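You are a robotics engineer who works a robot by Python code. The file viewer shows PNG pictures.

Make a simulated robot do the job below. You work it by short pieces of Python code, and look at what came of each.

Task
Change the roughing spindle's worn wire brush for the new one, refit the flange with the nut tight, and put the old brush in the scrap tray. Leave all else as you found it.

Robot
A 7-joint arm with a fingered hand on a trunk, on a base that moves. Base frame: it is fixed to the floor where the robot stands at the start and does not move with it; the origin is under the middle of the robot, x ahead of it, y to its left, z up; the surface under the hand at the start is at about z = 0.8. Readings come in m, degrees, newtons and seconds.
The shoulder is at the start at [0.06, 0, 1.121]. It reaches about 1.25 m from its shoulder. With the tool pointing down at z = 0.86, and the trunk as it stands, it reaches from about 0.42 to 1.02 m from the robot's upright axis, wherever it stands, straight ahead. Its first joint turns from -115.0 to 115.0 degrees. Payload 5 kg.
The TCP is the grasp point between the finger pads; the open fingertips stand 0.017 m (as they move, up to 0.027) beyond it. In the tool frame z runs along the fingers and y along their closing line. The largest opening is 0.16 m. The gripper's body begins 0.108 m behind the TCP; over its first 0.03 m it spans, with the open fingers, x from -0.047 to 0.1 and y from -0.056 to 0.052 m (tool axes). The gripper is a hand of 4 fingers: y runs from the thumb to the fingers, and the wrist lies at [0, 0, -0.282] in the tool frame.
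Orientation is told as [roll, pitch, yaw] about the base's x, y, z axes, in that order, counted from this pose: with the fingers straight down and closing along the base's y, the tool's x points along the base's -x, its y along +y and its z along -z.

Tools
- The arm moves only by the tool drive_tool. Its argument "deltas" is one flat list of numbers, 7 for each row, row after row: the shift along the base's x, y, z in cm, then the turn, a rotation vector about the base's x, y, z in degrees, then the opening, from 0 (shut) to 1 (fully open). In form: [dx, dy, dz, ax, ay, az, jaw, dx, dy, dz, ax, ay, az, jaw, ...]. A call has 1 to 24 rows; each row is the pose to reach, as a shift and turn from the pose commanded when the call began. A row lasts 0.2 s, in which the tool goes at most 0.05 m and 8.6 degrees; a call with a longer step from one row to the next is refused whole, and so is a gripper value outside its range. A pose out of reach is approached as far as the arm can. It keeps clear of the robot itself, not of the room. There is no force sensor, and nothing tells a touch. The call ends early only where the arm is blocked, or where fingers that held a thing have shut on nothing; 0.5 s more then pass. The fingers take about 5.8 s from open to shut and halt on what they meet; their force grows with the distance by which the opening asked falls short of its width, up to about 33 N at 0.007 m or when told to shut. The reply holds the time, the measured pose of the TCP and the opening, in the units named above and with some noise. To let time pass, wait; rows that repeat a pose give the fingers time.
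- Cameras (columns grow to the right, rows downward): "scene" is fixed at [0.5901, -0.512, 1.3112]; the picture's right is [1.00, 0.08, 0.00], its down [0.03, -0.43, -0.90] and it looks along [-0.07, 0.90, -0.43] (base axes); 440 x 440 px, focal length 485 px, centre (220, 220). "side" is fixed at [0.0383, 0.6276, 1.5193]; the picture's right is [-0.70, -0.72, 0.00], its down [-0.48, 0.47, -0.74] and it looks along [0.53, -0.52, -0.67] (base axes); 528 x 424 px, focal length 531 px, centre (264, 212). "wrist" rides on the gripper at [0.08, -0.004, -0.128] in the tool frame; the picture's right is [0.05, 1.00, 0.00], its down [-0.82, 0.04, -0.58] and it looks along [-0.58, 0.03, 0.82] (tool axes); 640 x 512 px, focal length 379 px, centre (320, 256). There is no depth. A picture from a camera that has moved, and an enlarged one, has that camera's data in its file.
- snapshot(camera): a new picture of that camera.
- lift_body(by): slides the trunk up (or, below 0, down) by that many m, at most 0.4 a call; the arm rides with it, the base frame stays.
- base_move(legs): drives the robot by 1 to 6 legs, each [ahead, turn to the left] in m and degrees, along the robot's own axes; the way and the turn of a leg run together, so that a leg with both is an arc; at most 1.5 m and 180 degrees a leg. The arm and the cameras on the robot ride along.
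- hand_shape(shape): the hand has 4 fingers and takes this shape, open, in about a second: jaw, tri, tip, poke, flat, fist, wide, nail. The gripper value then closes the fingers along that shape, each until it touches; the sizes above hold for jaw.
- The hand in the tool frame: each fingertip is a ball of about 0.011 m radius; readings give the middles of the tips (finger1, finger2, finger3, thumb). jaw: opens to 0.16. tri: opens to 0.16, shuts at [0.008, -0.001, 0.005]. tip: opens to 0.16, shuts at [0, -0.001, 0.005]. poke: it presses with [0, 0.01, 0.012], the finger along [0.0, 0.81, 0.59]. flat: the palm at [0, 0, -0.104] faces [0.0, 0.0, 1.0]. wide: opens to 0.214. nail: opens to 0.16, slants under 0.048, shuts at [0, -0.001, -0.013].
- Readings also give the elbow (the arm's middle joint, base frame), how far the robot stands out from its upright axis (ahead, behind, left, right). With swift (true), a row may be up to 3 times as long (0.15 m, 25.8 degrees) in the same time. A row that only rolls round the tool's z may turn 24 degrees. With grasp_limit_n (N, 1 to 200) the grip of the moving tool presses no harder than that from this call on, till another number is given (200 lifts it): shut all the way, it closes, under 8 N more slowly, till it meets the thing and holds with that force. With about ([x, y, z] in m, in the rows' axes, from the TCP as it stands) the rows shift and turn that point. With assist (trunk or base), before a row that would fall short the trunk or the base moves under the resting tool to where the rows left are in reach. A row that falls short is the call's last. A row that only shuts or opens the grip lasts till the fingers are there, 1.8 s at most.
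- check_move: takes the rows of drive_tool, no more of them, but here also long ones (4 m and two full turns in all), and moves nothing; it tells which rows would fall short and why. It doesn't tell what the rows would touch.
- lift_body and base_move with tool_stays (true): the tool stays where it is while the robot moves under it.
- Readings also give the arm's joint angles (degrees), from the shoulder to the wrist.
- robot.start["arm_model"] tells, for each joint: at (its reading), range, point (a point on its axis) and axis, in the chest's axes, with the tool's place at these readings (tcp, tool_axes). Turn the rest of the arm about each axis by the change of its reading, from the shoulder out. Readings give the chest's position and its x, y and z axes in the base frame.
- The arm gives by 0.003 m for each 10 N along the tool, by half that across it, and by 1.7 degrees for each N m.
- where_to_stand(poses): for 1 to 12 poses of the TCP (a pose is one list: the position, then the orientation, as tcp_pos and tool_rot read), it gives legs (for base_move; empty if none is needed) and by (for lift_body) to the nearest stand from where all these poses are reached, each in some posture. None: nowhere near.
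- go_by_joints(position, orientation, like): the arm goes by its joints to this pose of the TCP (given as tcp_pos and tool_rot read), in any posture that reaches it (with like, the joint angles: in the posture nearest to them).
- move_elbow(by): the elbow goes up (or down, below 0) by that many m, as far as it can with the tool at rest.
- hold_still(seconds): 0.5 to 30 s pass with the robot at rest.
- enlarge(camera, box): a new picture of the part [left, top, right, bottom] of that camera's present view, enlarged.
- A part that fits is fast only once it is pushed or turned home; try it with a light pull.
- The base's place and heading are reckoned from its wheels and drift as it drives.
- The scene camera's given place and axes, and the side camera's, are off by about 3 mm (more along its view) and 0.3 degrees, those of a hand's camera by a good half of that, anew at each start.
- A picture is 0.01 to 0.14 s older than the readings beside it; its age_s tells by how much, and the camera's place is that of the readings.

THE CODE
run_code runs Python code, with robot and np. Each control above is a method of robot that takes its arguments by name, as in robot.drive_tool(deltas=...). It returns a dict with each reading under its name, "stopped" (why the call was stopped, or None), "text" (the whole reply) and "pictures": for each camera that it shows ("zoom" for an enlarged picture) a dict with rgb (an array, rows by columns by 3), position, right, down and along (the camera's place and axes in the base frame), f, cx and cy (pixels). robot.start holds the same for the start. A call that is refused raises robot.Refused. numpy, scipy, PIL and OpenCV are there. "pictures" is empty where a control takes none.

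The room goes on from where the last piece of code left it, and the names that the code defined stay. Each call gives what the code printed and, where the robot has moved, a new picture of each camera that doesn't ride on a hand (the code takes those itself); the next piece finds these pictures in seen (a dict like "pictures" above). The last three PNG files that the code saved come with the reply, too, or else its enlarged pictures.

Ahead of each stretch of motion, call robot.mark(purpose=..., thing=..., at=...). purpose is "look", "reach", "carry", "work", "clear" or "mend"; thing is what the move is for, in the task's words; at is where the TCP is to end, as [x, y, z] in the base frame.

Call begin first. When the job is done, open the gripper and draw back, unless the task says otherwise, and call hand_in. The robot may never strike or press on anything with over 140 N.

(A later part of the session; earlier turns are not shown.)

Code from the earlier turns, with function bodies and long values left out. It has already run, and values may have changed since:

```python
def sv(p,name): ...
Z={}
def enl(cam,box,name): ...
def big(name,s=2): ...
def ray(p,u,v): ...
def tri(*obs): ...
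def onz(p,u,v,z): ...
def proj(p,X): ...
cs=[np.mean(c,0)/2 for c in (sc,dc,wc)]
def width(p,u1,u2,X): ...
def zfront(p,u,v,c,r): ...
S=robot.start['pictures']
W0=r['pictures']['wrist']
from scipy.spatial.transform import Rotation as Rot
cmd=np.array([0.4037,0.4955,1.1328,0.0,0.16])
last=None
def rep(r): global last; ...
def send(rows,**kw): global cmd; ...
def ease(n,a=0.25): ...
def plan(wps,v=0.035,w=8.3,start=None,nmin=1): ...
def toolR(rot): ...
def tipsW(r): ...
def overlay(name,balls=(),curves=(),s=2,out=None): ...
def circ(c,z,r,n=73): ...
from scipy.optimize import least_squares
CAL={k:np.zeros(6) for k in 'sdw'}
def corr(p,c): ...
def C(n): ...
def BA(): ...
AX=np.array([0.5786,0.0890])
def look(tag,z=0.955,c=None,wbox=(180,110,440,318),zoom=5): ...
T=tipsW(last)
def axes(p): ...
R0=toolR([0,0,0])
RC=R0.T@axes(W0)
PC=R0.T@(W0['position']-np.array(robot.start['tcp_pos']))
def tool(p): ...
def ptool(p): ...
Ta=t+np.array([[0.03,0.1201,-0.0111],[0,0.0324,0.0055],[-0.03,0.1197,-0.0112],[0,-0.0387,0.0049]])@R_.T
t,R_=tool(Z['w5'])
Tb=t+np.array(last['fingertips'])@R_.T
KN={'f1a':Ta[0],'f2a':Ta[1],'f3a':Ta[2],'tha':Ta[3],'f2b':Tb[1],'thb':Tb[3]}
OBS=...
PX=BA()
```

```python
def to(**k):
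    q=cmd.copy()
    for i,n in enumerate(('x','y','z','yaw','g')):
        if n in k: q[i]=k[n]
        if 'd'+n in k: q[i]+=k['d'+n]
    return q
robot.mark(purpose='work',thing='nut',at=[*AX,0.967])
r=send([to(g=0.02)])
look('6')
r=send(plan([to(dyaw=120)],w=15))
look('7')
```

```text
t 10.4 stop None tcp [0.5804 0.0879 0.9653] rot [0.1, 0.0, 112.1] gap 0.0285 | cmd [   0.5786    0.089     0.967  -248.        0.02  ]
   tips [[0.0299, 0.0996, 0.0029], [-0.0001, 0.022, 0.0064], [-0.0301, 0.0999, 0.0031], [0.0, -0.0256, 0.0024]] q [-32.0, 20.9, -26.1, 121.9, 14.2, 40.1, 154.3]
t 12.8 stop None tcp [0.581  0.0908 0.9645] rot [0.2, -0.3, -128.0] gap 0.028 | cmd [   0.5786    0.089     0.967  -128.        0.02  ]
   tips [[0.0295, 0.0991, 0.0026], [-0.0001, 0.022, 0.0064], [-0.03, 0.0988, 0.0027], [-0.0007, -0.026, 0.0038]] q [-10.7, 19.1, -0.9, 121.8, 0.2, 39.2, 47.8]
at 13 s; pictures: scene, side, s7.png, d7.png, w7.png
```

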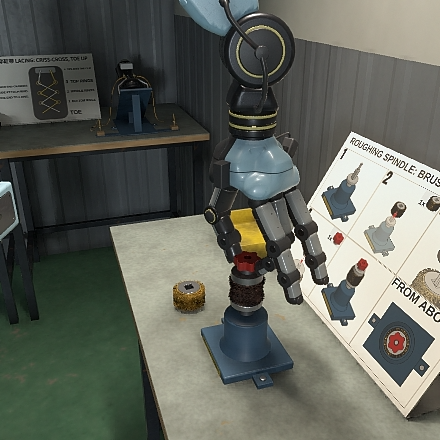

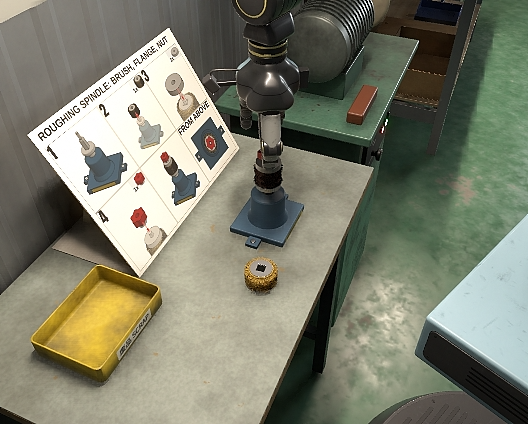

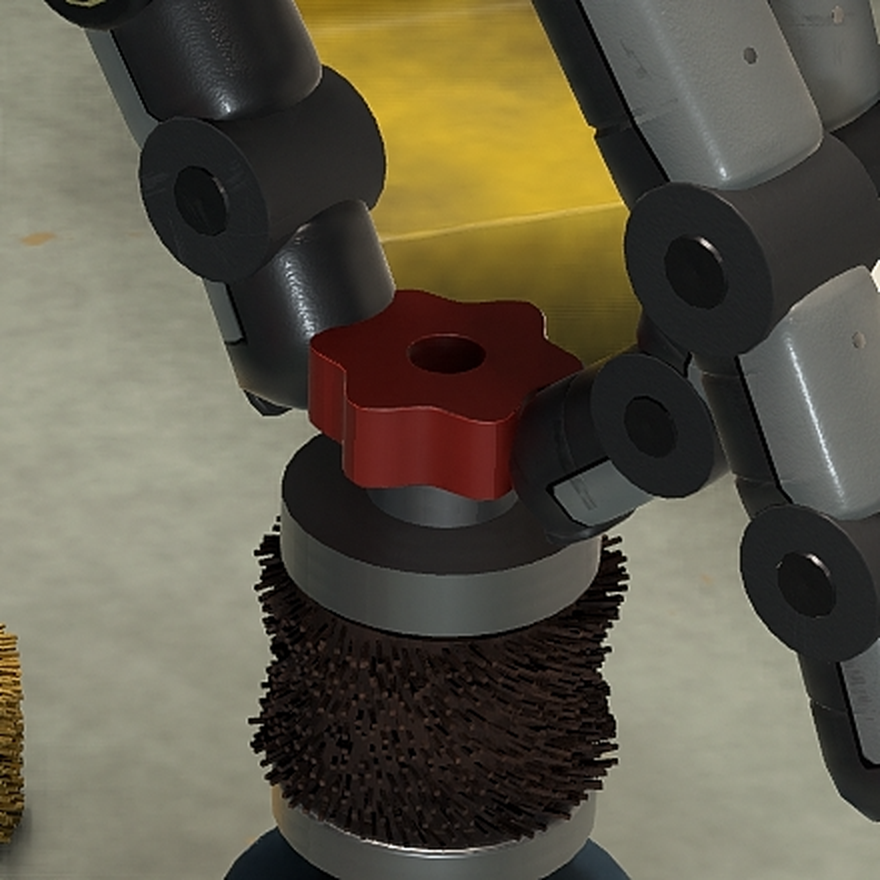

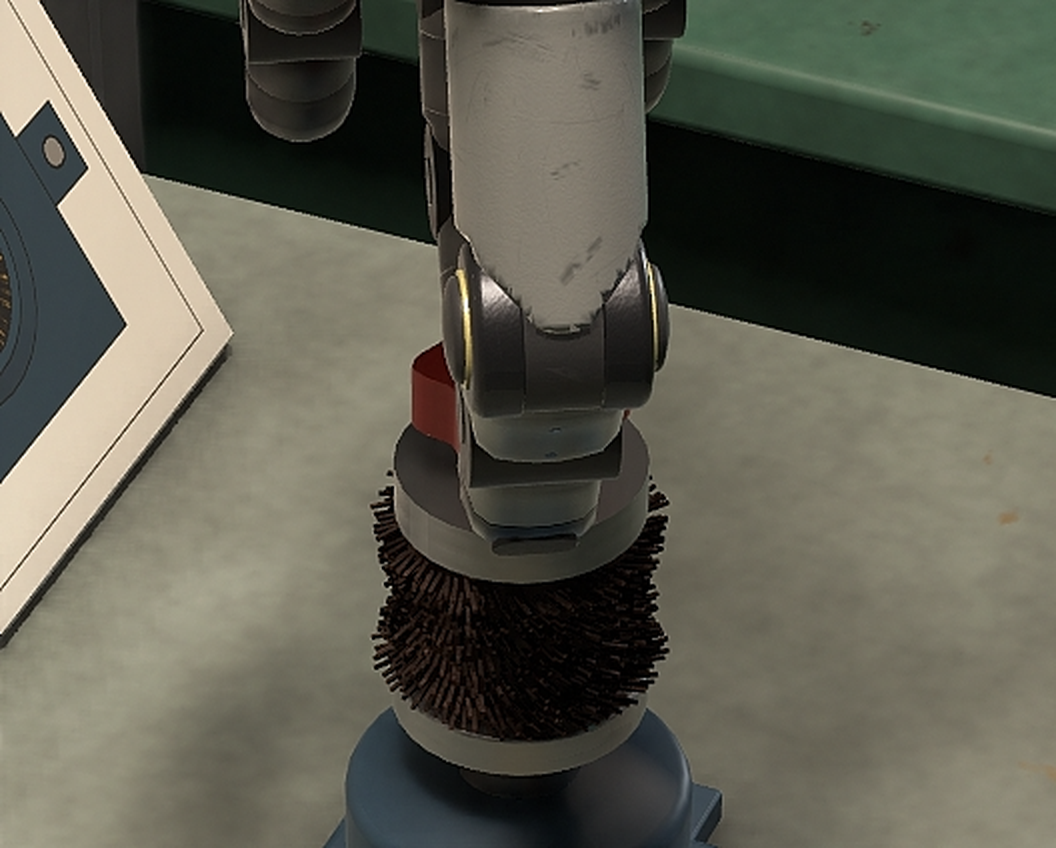

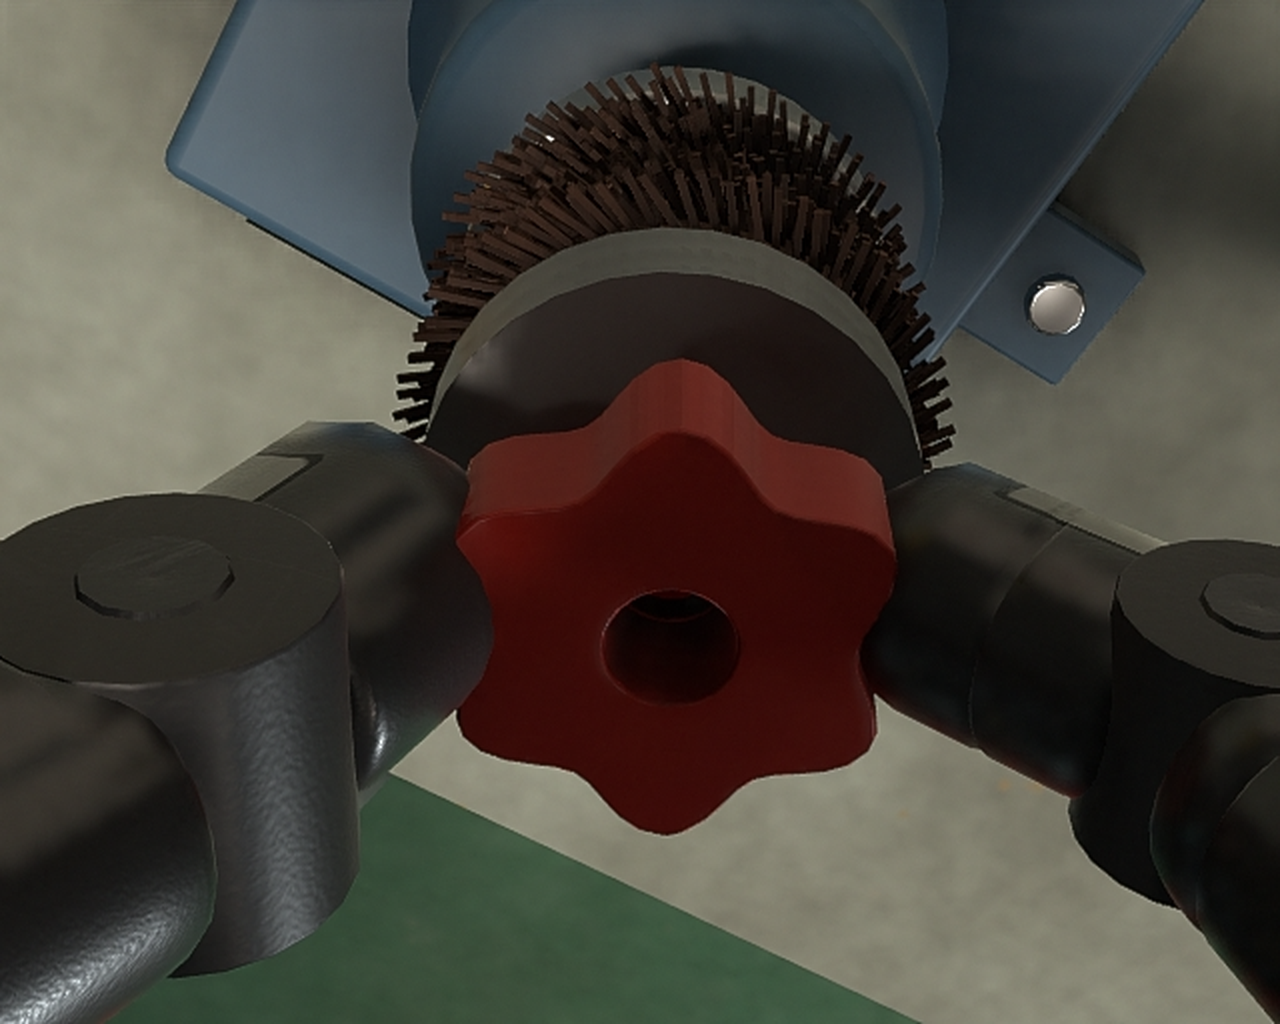

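```python
import cv2
def sshot(tag,box=(210,235,283,308)):
    Z['s'+tag]=robot.enlarge(camera='scene',box=list(box))['pictures']['zoom'];big('s'+tag)
def zaxis(n,u,v,c=None):
    c=PX['nut'] if c is None else c
    o,d=ray(C(n),u/2,v/2);t=(c[:2]-o[:2])@d[:2]/(d[:2]@d[:2]);return o+t*d
def roll(q,w=22):
    R=plan([q],w=w)
    try: return send(R)
    except robot.Refused as e:
        print('refused',e);return send(R,swift=True)
r=roll(to(yaw=72,dz=0.0022))
look('8');ptool(Z['w8'])
```

```text
t 15.4 stop None tcp [0.5794 0.0883 0.967 ] rot [0.2, -0.1, 72.3] gap 0.0274 | cmd [ 0.5786  0.089   0.9692 72.      0.02  ]
   tips [[0.0295, 0.0991, 0.0026], [-0.0003, 0.0233, 0.0065], [-0.03, 0.0988, 0.0027], [-0.0002, -0.0251, 0.0034]] q [26.7, 24.3, 43.0, 121.9, -24.3, 42.5, -130.2]
tool [0.5787 0.0879 0.967 ] [ 0.1986 -0.1625 72.3745] cmd [ 0.5786  0.089   0.9692 72.      0.02  ]
at 15 s; pictures: scene, side, s8.png, d8.png, w8.png
```

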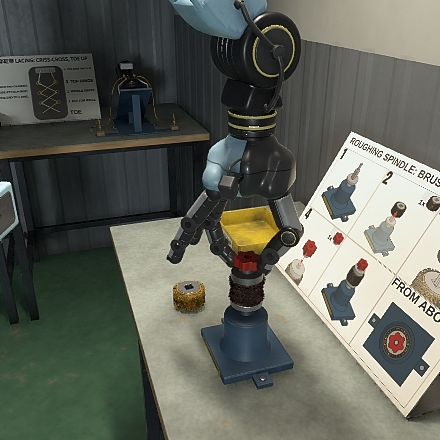

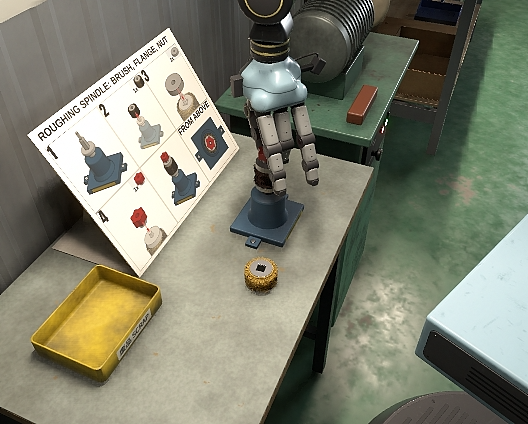

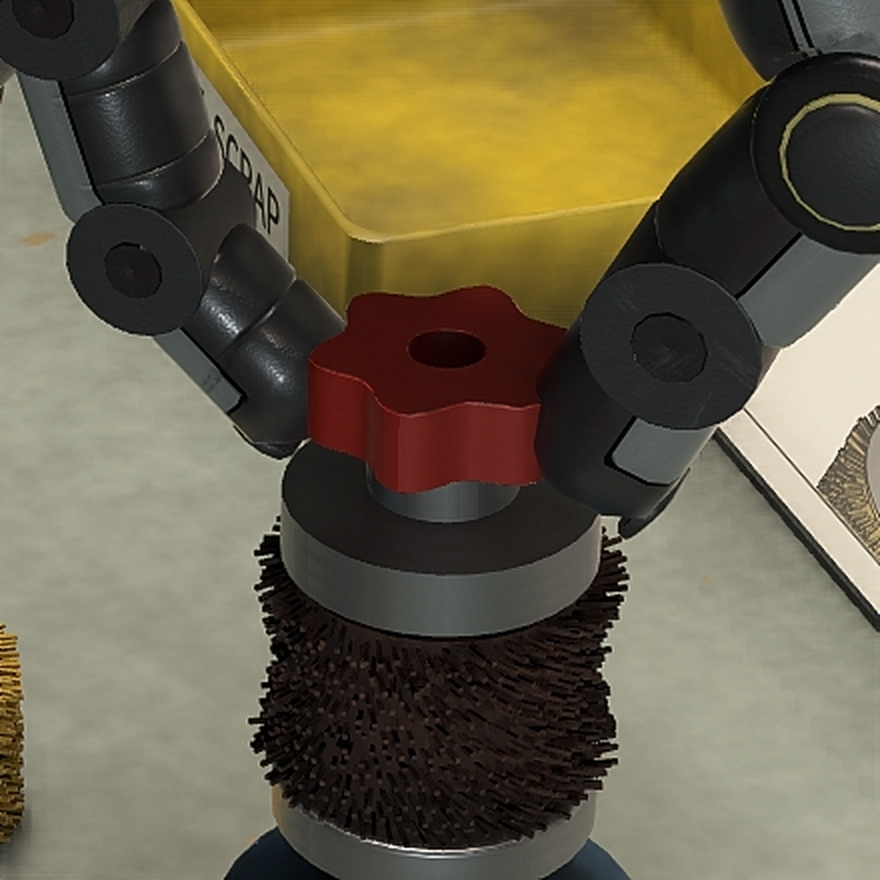

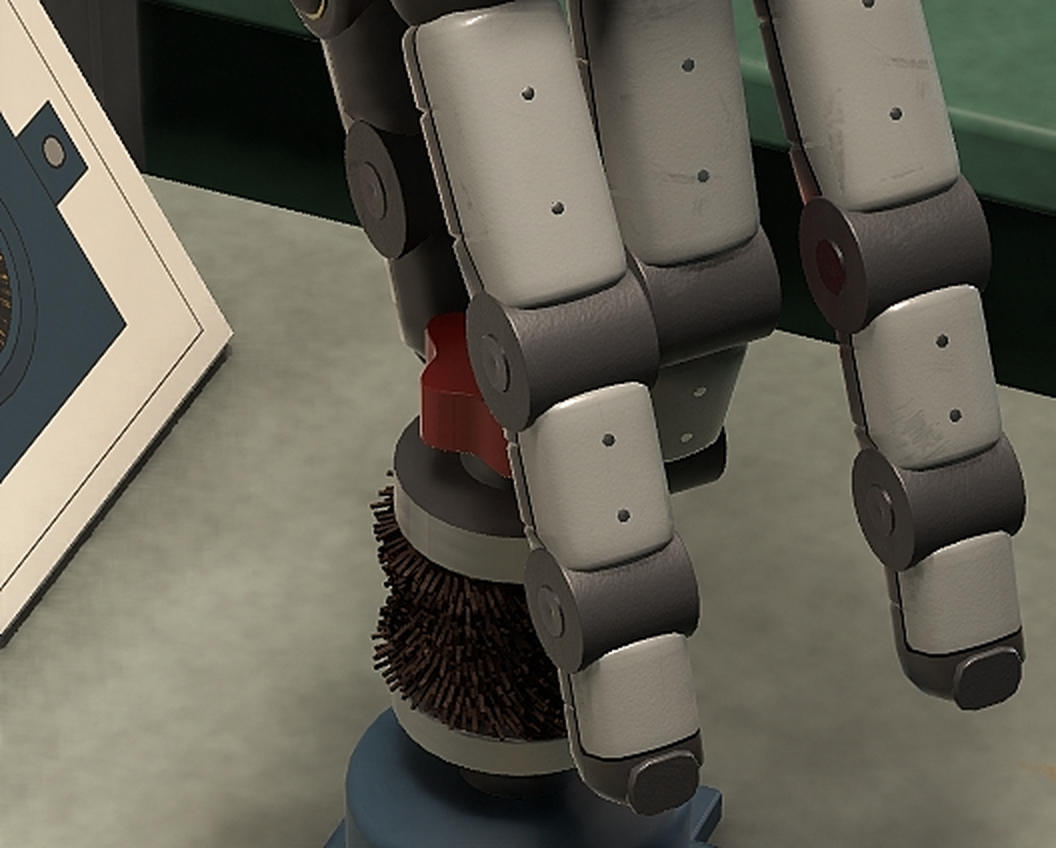

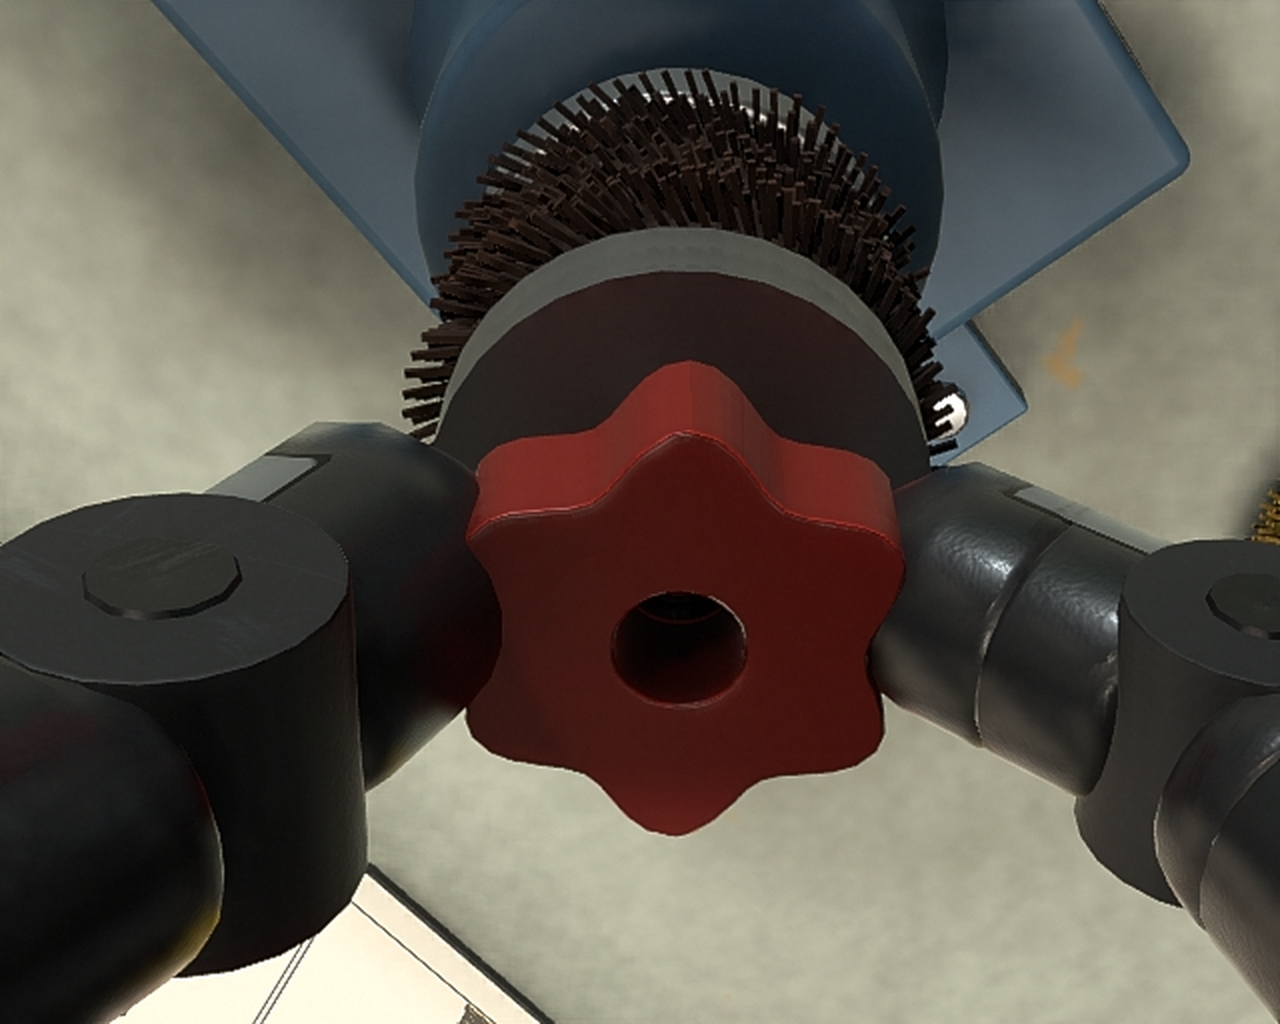

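```python
r=roll(to(yaw=113,dz=0.0002))
r=send([to(g=0.049)])
r=roll(to(yaw=-248,z=0.9695))
look('9')
r=send([to(g=0.02)])
r=roll(to(yaw=112,dz=0.003))
look('10');big('w9')
```

```text
t 16.2 stop None tcp [0.5805 0.0875 0.9673] rot [0.4, 0.0, 113.3] gap 0.0275 | cmd [  0.5786   0.089    0.9694 113.       0.02  ]
   tips [[0.0295, 0.0991, 0.0026], [-0.0003, 0.0233, 0.0065], [-0.03, 0.0988, 0.0027], [-0.0002, -0.0251, 0.0034]] q [34.5, 28.6, 53.6, 121.6, -32.6, 45.7, -163.7]
t 18.7 stop None tcp [0.579  0.0876 0.9699] rot [0.4, 0.0, 112.9] gap 0.0507 | cmd [  0.5786   0.089    0.9694 113.       0.049 ]
   tips [[0.0296, 0.1215, -0.012], [-0.0002, 0.0356, 0.0063], [-0.0296, 0.1217, -0.012], [0.0003, -0.038, 0.0041]] q [34.6, 28.3, 53.6, 121.7, -32.3, 45.6, -163.4]
t 23.1 stop None tcp [0.5794 0.0873 0.9703] rot [0.0, -0.1, 111.6] gap 0.0507 | cmd [   0.5786    0.089     0.9695 -248.        0.049 ]
   tips [[0.0303, 0.1247, -0.0157], [-0.0002, 0.0356, 0.0063], [-0.03, 0.125, -0.0146], [0.0003, -0.038, 0.0041]] q [-33.6, 20.8, -28.1, 121.9, 15.1, 40.6, 153.9]
t 25.3 stop None tcp [0.579  0.0874 0.9698] rot [0.0, -0.1, 112.0] gap 0.0306 | cmd [   0.5786    0.089     0.9695 -248.        0.02  ]
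   tips [[0.0301, 0.0958, 0.0036], [-0.0005, 0.0234, 0.0053], [-0.0295, 0.0954, 0.0042], [0.0007, -0.0261, 0.0037]] q [-33.6, 20.8, -28.0, 121.9, 15.0, 40.5, 153.7]
t 29.7 stop None tcp [0.5815 0.0887 0.9707] rot [0.1, 0.1, 112.0] gap 0.0292 | cmd [  0.5786   0.089    0.9725 112.       0.02  ]
   tips [[0.0296, 0.0942, 0.0051], [-0.0005, 0.0234, 0.0053], [-0.0303, 0.0943, 0.0046], [0.0007, -0.0261, 0.0037]] q [35.1, 28.4, 54.3, 121.6, -32.7, 46.0, -162.3]
at 30 s; pictures: scene, side, d10.png, w10.png, w9.png
```

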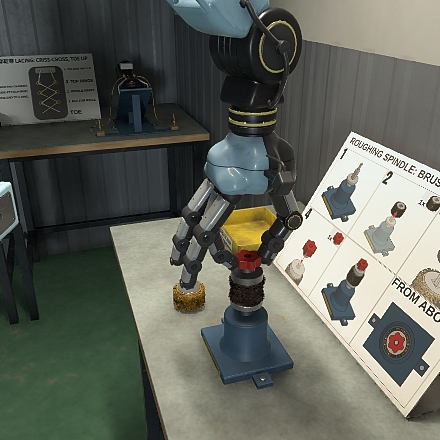

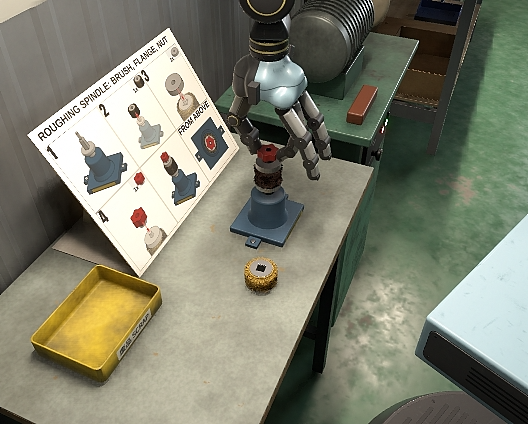

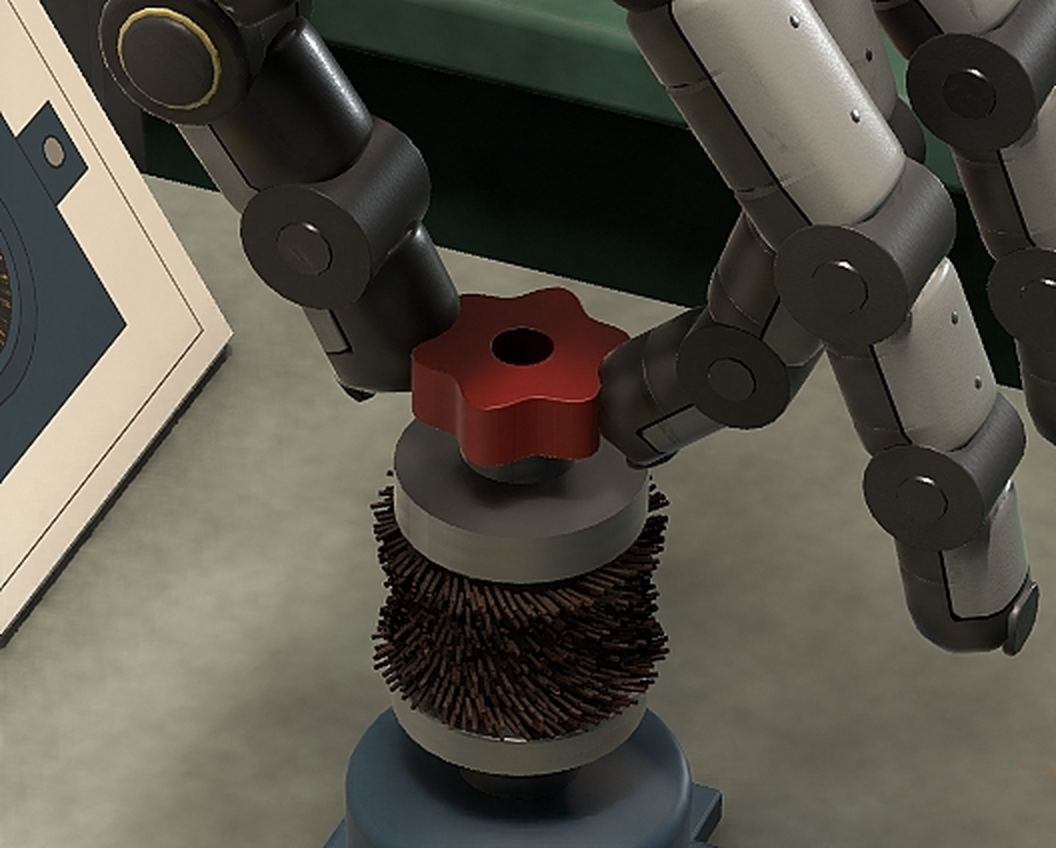

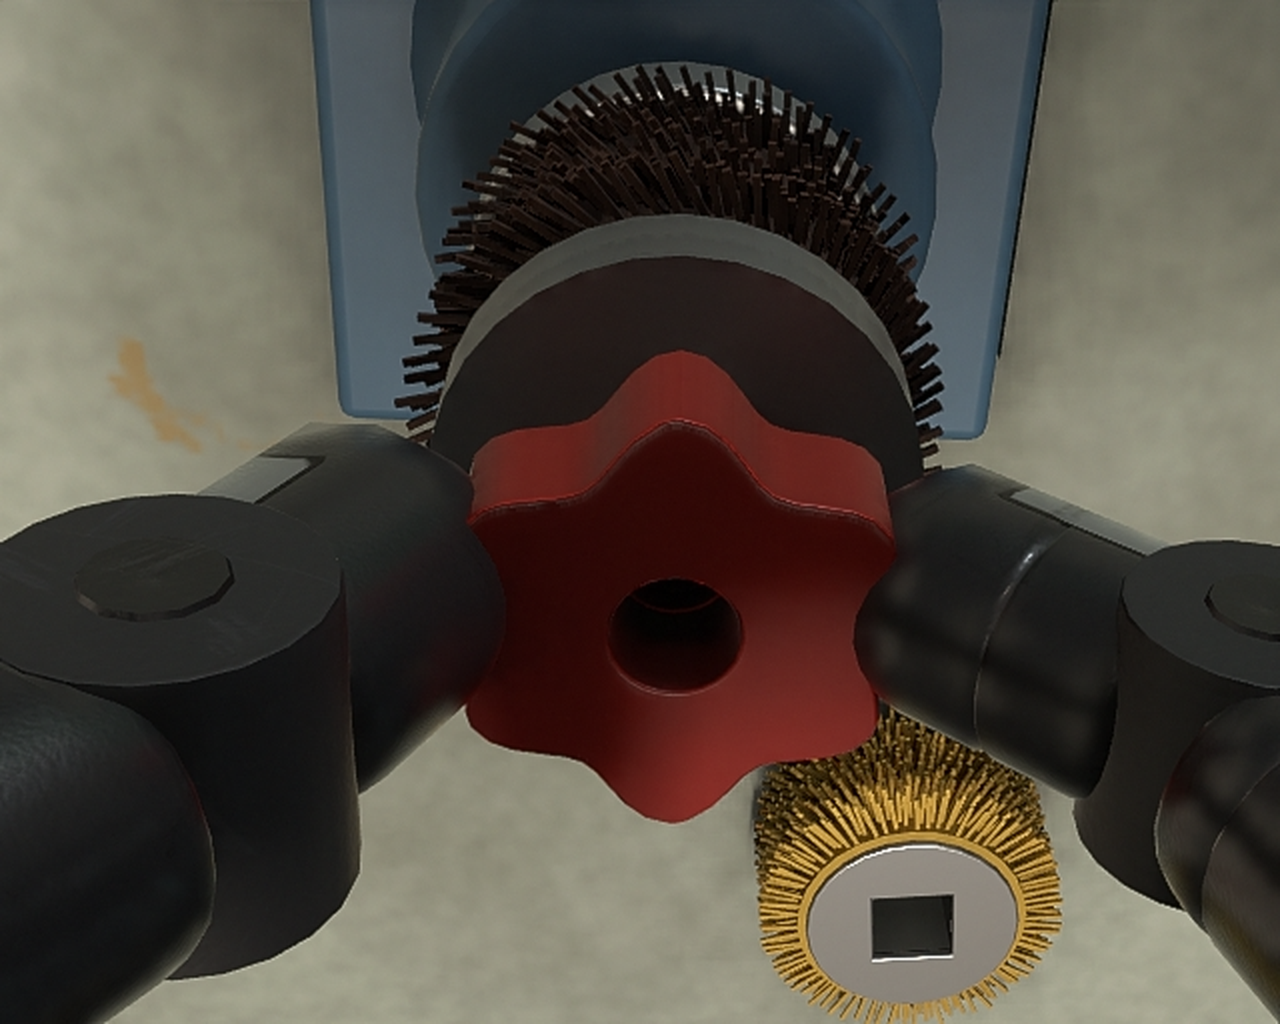

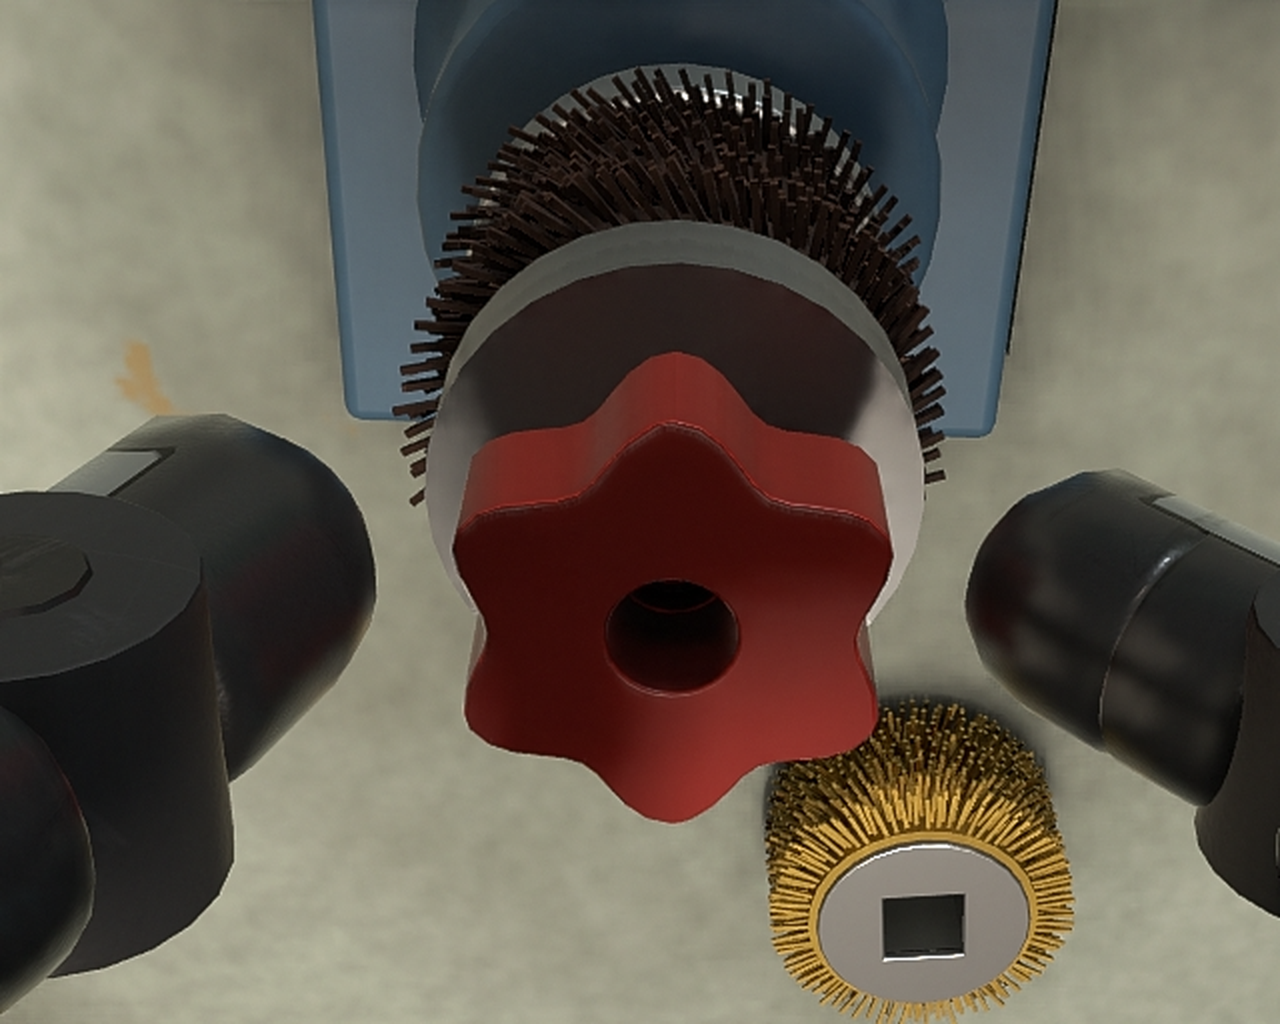

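```python
def hole(n,guess,s=2,win=(55,34)):
    g=cv2.resize(Z[n]['rgb'],None,fx=s,fy=s,interpolation=cv2.INTER_CUBIC)[:,:,0].astype(np.float32)
    t=cv2.resize(Z['s5']['rgb'],None,fx=s,fy=s,interpolation=cv2.INTER_CUBIC)[359-win[1]:359+win[1],446-win[0]:446+win[0],0].astype(np.float32)
    m=cv2.matchTemplate(g[200:420,360:540],t,cv2.TM_CCOEFF_NORMED);j,i=np.unravel_index(m.argmax(),m.shape)
    u,v=360+i+win[0],200+j+win[1];print(n,u,v,round(float(m.max()),2),zaxis(n,u,v))
r=send([to(g=0.047)])
r=roll(to(yaw=-248,z=0.971))
r=send([to(g=0.02)])
r=roll(to(yaw=112,dz=0.0035))
look('11')
for n in (5,6,7,8,9,10,11): hole('s%d'%n,None)
```

```text
t 31.9 stop None tcp [0.5797 0.088  0.9731] rot [0.1, 0.1, 111.9] gap 0.0467 | cmd [  0.5786   0.089    0.9725 112.       0.047 ]
   tips [[0.0302, 0.1247, -0.0135], [0.0, 0.0337, 0.0061], [-0.0291, 0.122, -0.0132], [0.0005, -0.0358, 0.004]] q [35.2, 28.2, 54.5, 121.6, -32.4, 46.1, -162.4]
t 36.3 stop None tcp [0.5793 0.0883 0.972 ] rot [0.0, 0.1, 111.7] gap 0.0467 | cmd [   0.5786    0.089     0.971  -248.        0.047 ]
   tips [[0.0303, 0.1239, -0.0149], [0.0, 0.0337, 0.0061], [-0.0291, 0.122, -0.0132], [0.0005, -0.0358, 0.004]] q [-32.6, 20.4, -26.8, 121.8, 14.1, 40.6, 154.9]
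t 38.5 stop None tcp [0.5799 0.0886 0.9706] rot [-0.1, 0.0, 112.0] gap 0.0283 | cmd [   0.5786    0.089     0.971  -248.        0.02  ]
   tips [[0.0298, 0.1, 0.0024], [-0.0005, 0.0237, 0.0066], [-0.0308, 0.1017, 0.0029], [0.0011, -0.0261, 0.0036]] q [-32.6, 20.5, -26.7, 121.8, 14.0, 40.6, 154.6]
t 42.9 stop None tcp [0.5805 0.0883 0.9723] rot [0.3, 0.1, 112.3] gap 0.0268 | cmd [  0.5786   0.089    0.9745 112.       0.02  ]
   tips [[0.0299, 0.093, 0.0055], [-0.0005, 0.0237, 0.0066], [-0.0295, 0.0952, 0.0036], [0.0011, -0.0261, 0.0036]] q [35.5, 28.4, 54.9, 121.6, -32.8, 46.4, -162.5]
s5 446 359 1.0 [0.5798 0.089  0.9688]
s6 446 359 1.0 [0.5798 0.089  0.9688]
s7 447 356 0.84 [0.5799 0.089  0.9693]
s8 446 351 0.84 [0.5797 0.089  0.9701]
s9 447 350 0.99 [0.5799 0.089  0.9703]
s10 447 341 0.98 [0.5798 0.089  0.9718]
s11 447 331 0.99 [0.5798 0.089  0.9734]
at 43 s; pictures: scene, side, s11.png, d11.png, w11.png
```

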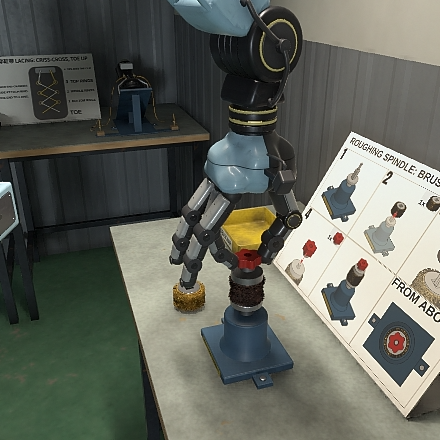

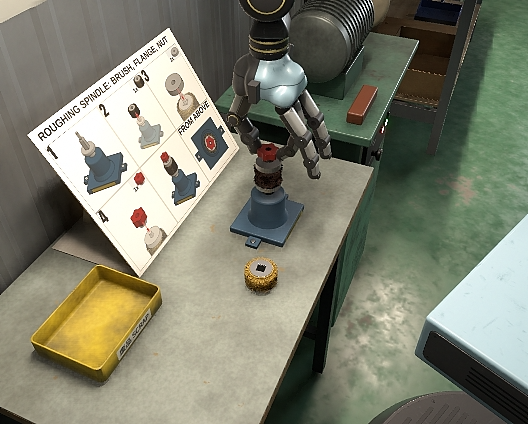

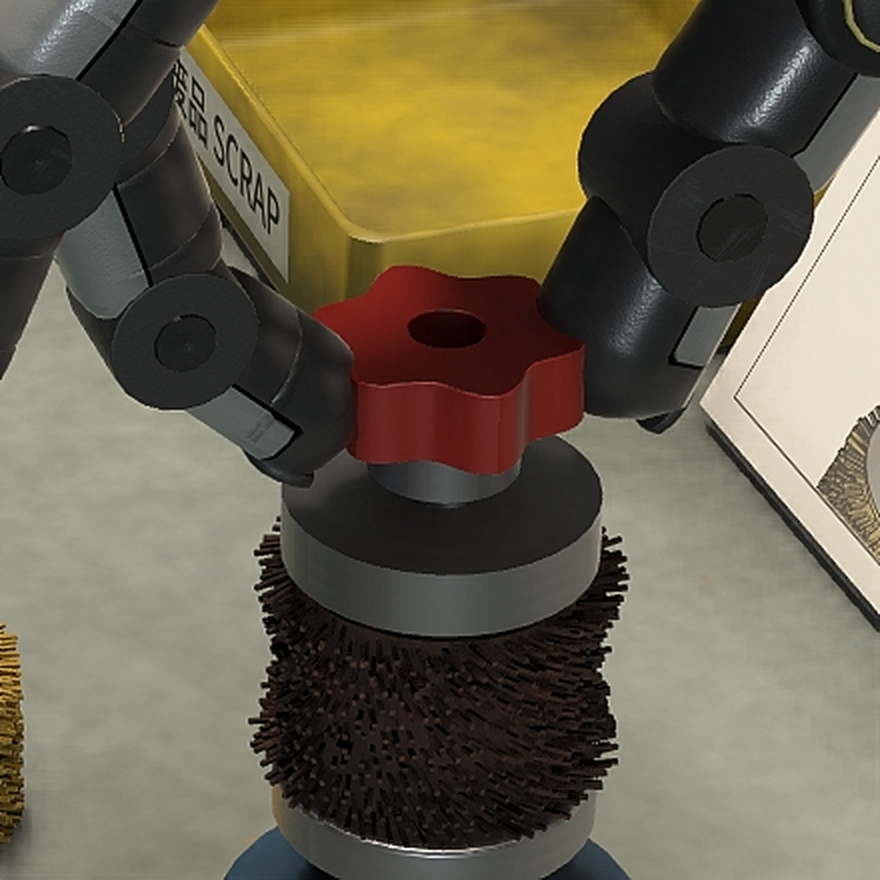

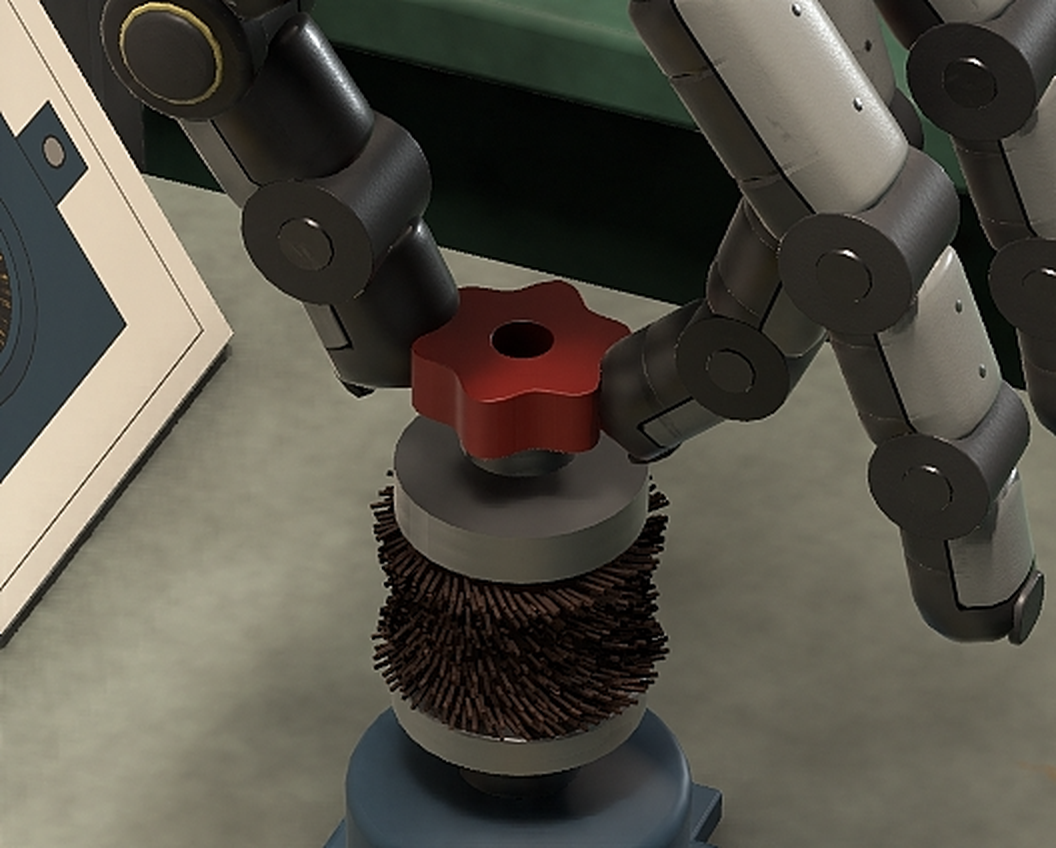

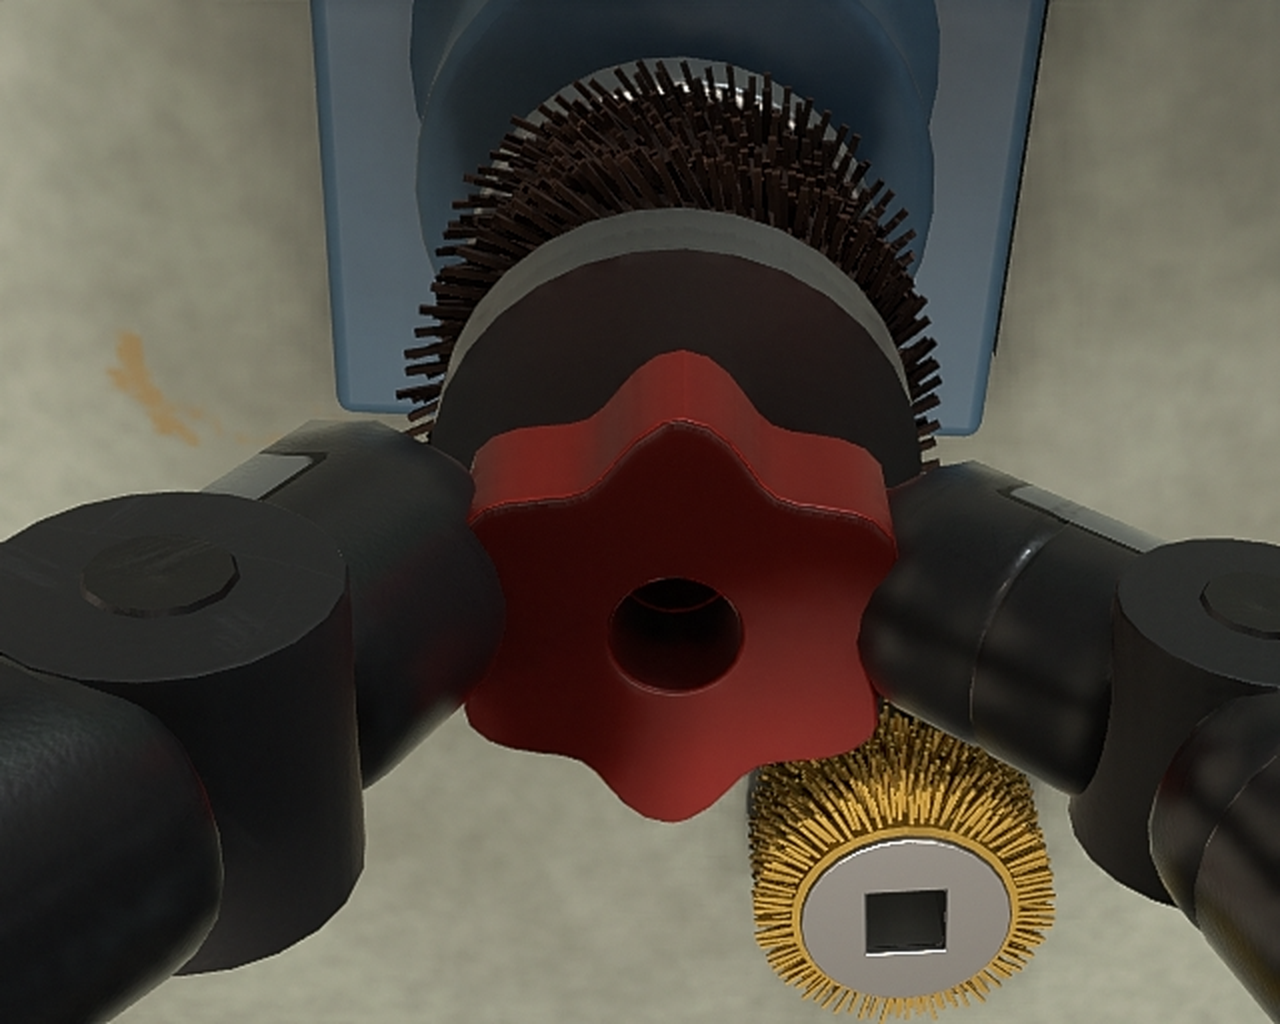

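```python
r=send([to(g=0.047)])
r=roll(to(yaw=-248,z=0.9725))
r=send([to(g=0.02)])
r=roll(to(yaw=112,dz=0.0035))
look('12');hole('s12',None)
```

```text
t 45.4 stop None tcp [0.5809 0.088  0.9739] rot [0.2, 0.1, 112.0] gap 0.0487 | cmd [  0.5786   0.089    0.9745 112.       0.047 ]
   tips [[0.03, 0.126, -0.0151], [0.0, 0.0342, 0.0056], [-0.03, 0.1257, -0.0145], [-0.0004, -0.0359, 0.0043]] q [35.6, 28.3, 55.0, 121.5, -32.5, 46.5, -162.3]
t 49.9 stop None tcp [0.5802 0.0872 0.9739] rot [0.1, 0.0, 111.9] gap 0.0487 | cmd [   0.5786    0.089     0.9725 -248.        0.047 ]
   tips [[0.03, 0.126, -0.0151], [0.0, 0.0342, 0.0056], [-0.03, 0.1257, -0.0145], [-0.0004, -0.0359, 0.0043]] q [-30.4, 20.0, -24.2, 121.7, 12.5, 40.7, 156.0]
t 51.2 stop None tcp [0.5811 0.0885 0.9721] rot [0.2, 0.1, 112.1] gap 0.0297 | cmd [   0.5786    0.089     0.9725 -248.        0.02  ]
   tips [[0.0297, 0.111, -0.0044], [0.0004, 0.0239, 0.0052], [-0.0305, 0.1116, -0.0042], [-0.0001, -0.0252, 0.003]] q [-30.4, 20.2, -24.1, 121.6, 12.5, 40.7, 155.9]
t 55.9 stop None tcp [0.5798 0.0883 0.9763] rot [-0.1, 0.2, 112.0] gap 0.0287 | cmd [  0.5786   0.089    0.976  112.       0.02  ]
   tips [[0.0301, 0.0951, 0.0052], [-0.0004, 0.0239, 0.0067], [-0.0301, 0.0938, 0.0053], [-0.0004, -0.0254, 0.003]] q [35.8, 27.9, 55.0, 121.6, -32.1, 46.2, -162.8]
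s12 442 301 0.99 [0.579  0.089  0.9782]
at 56 s; pictures: scene, side, s12.png, d12.png, w12.png
```

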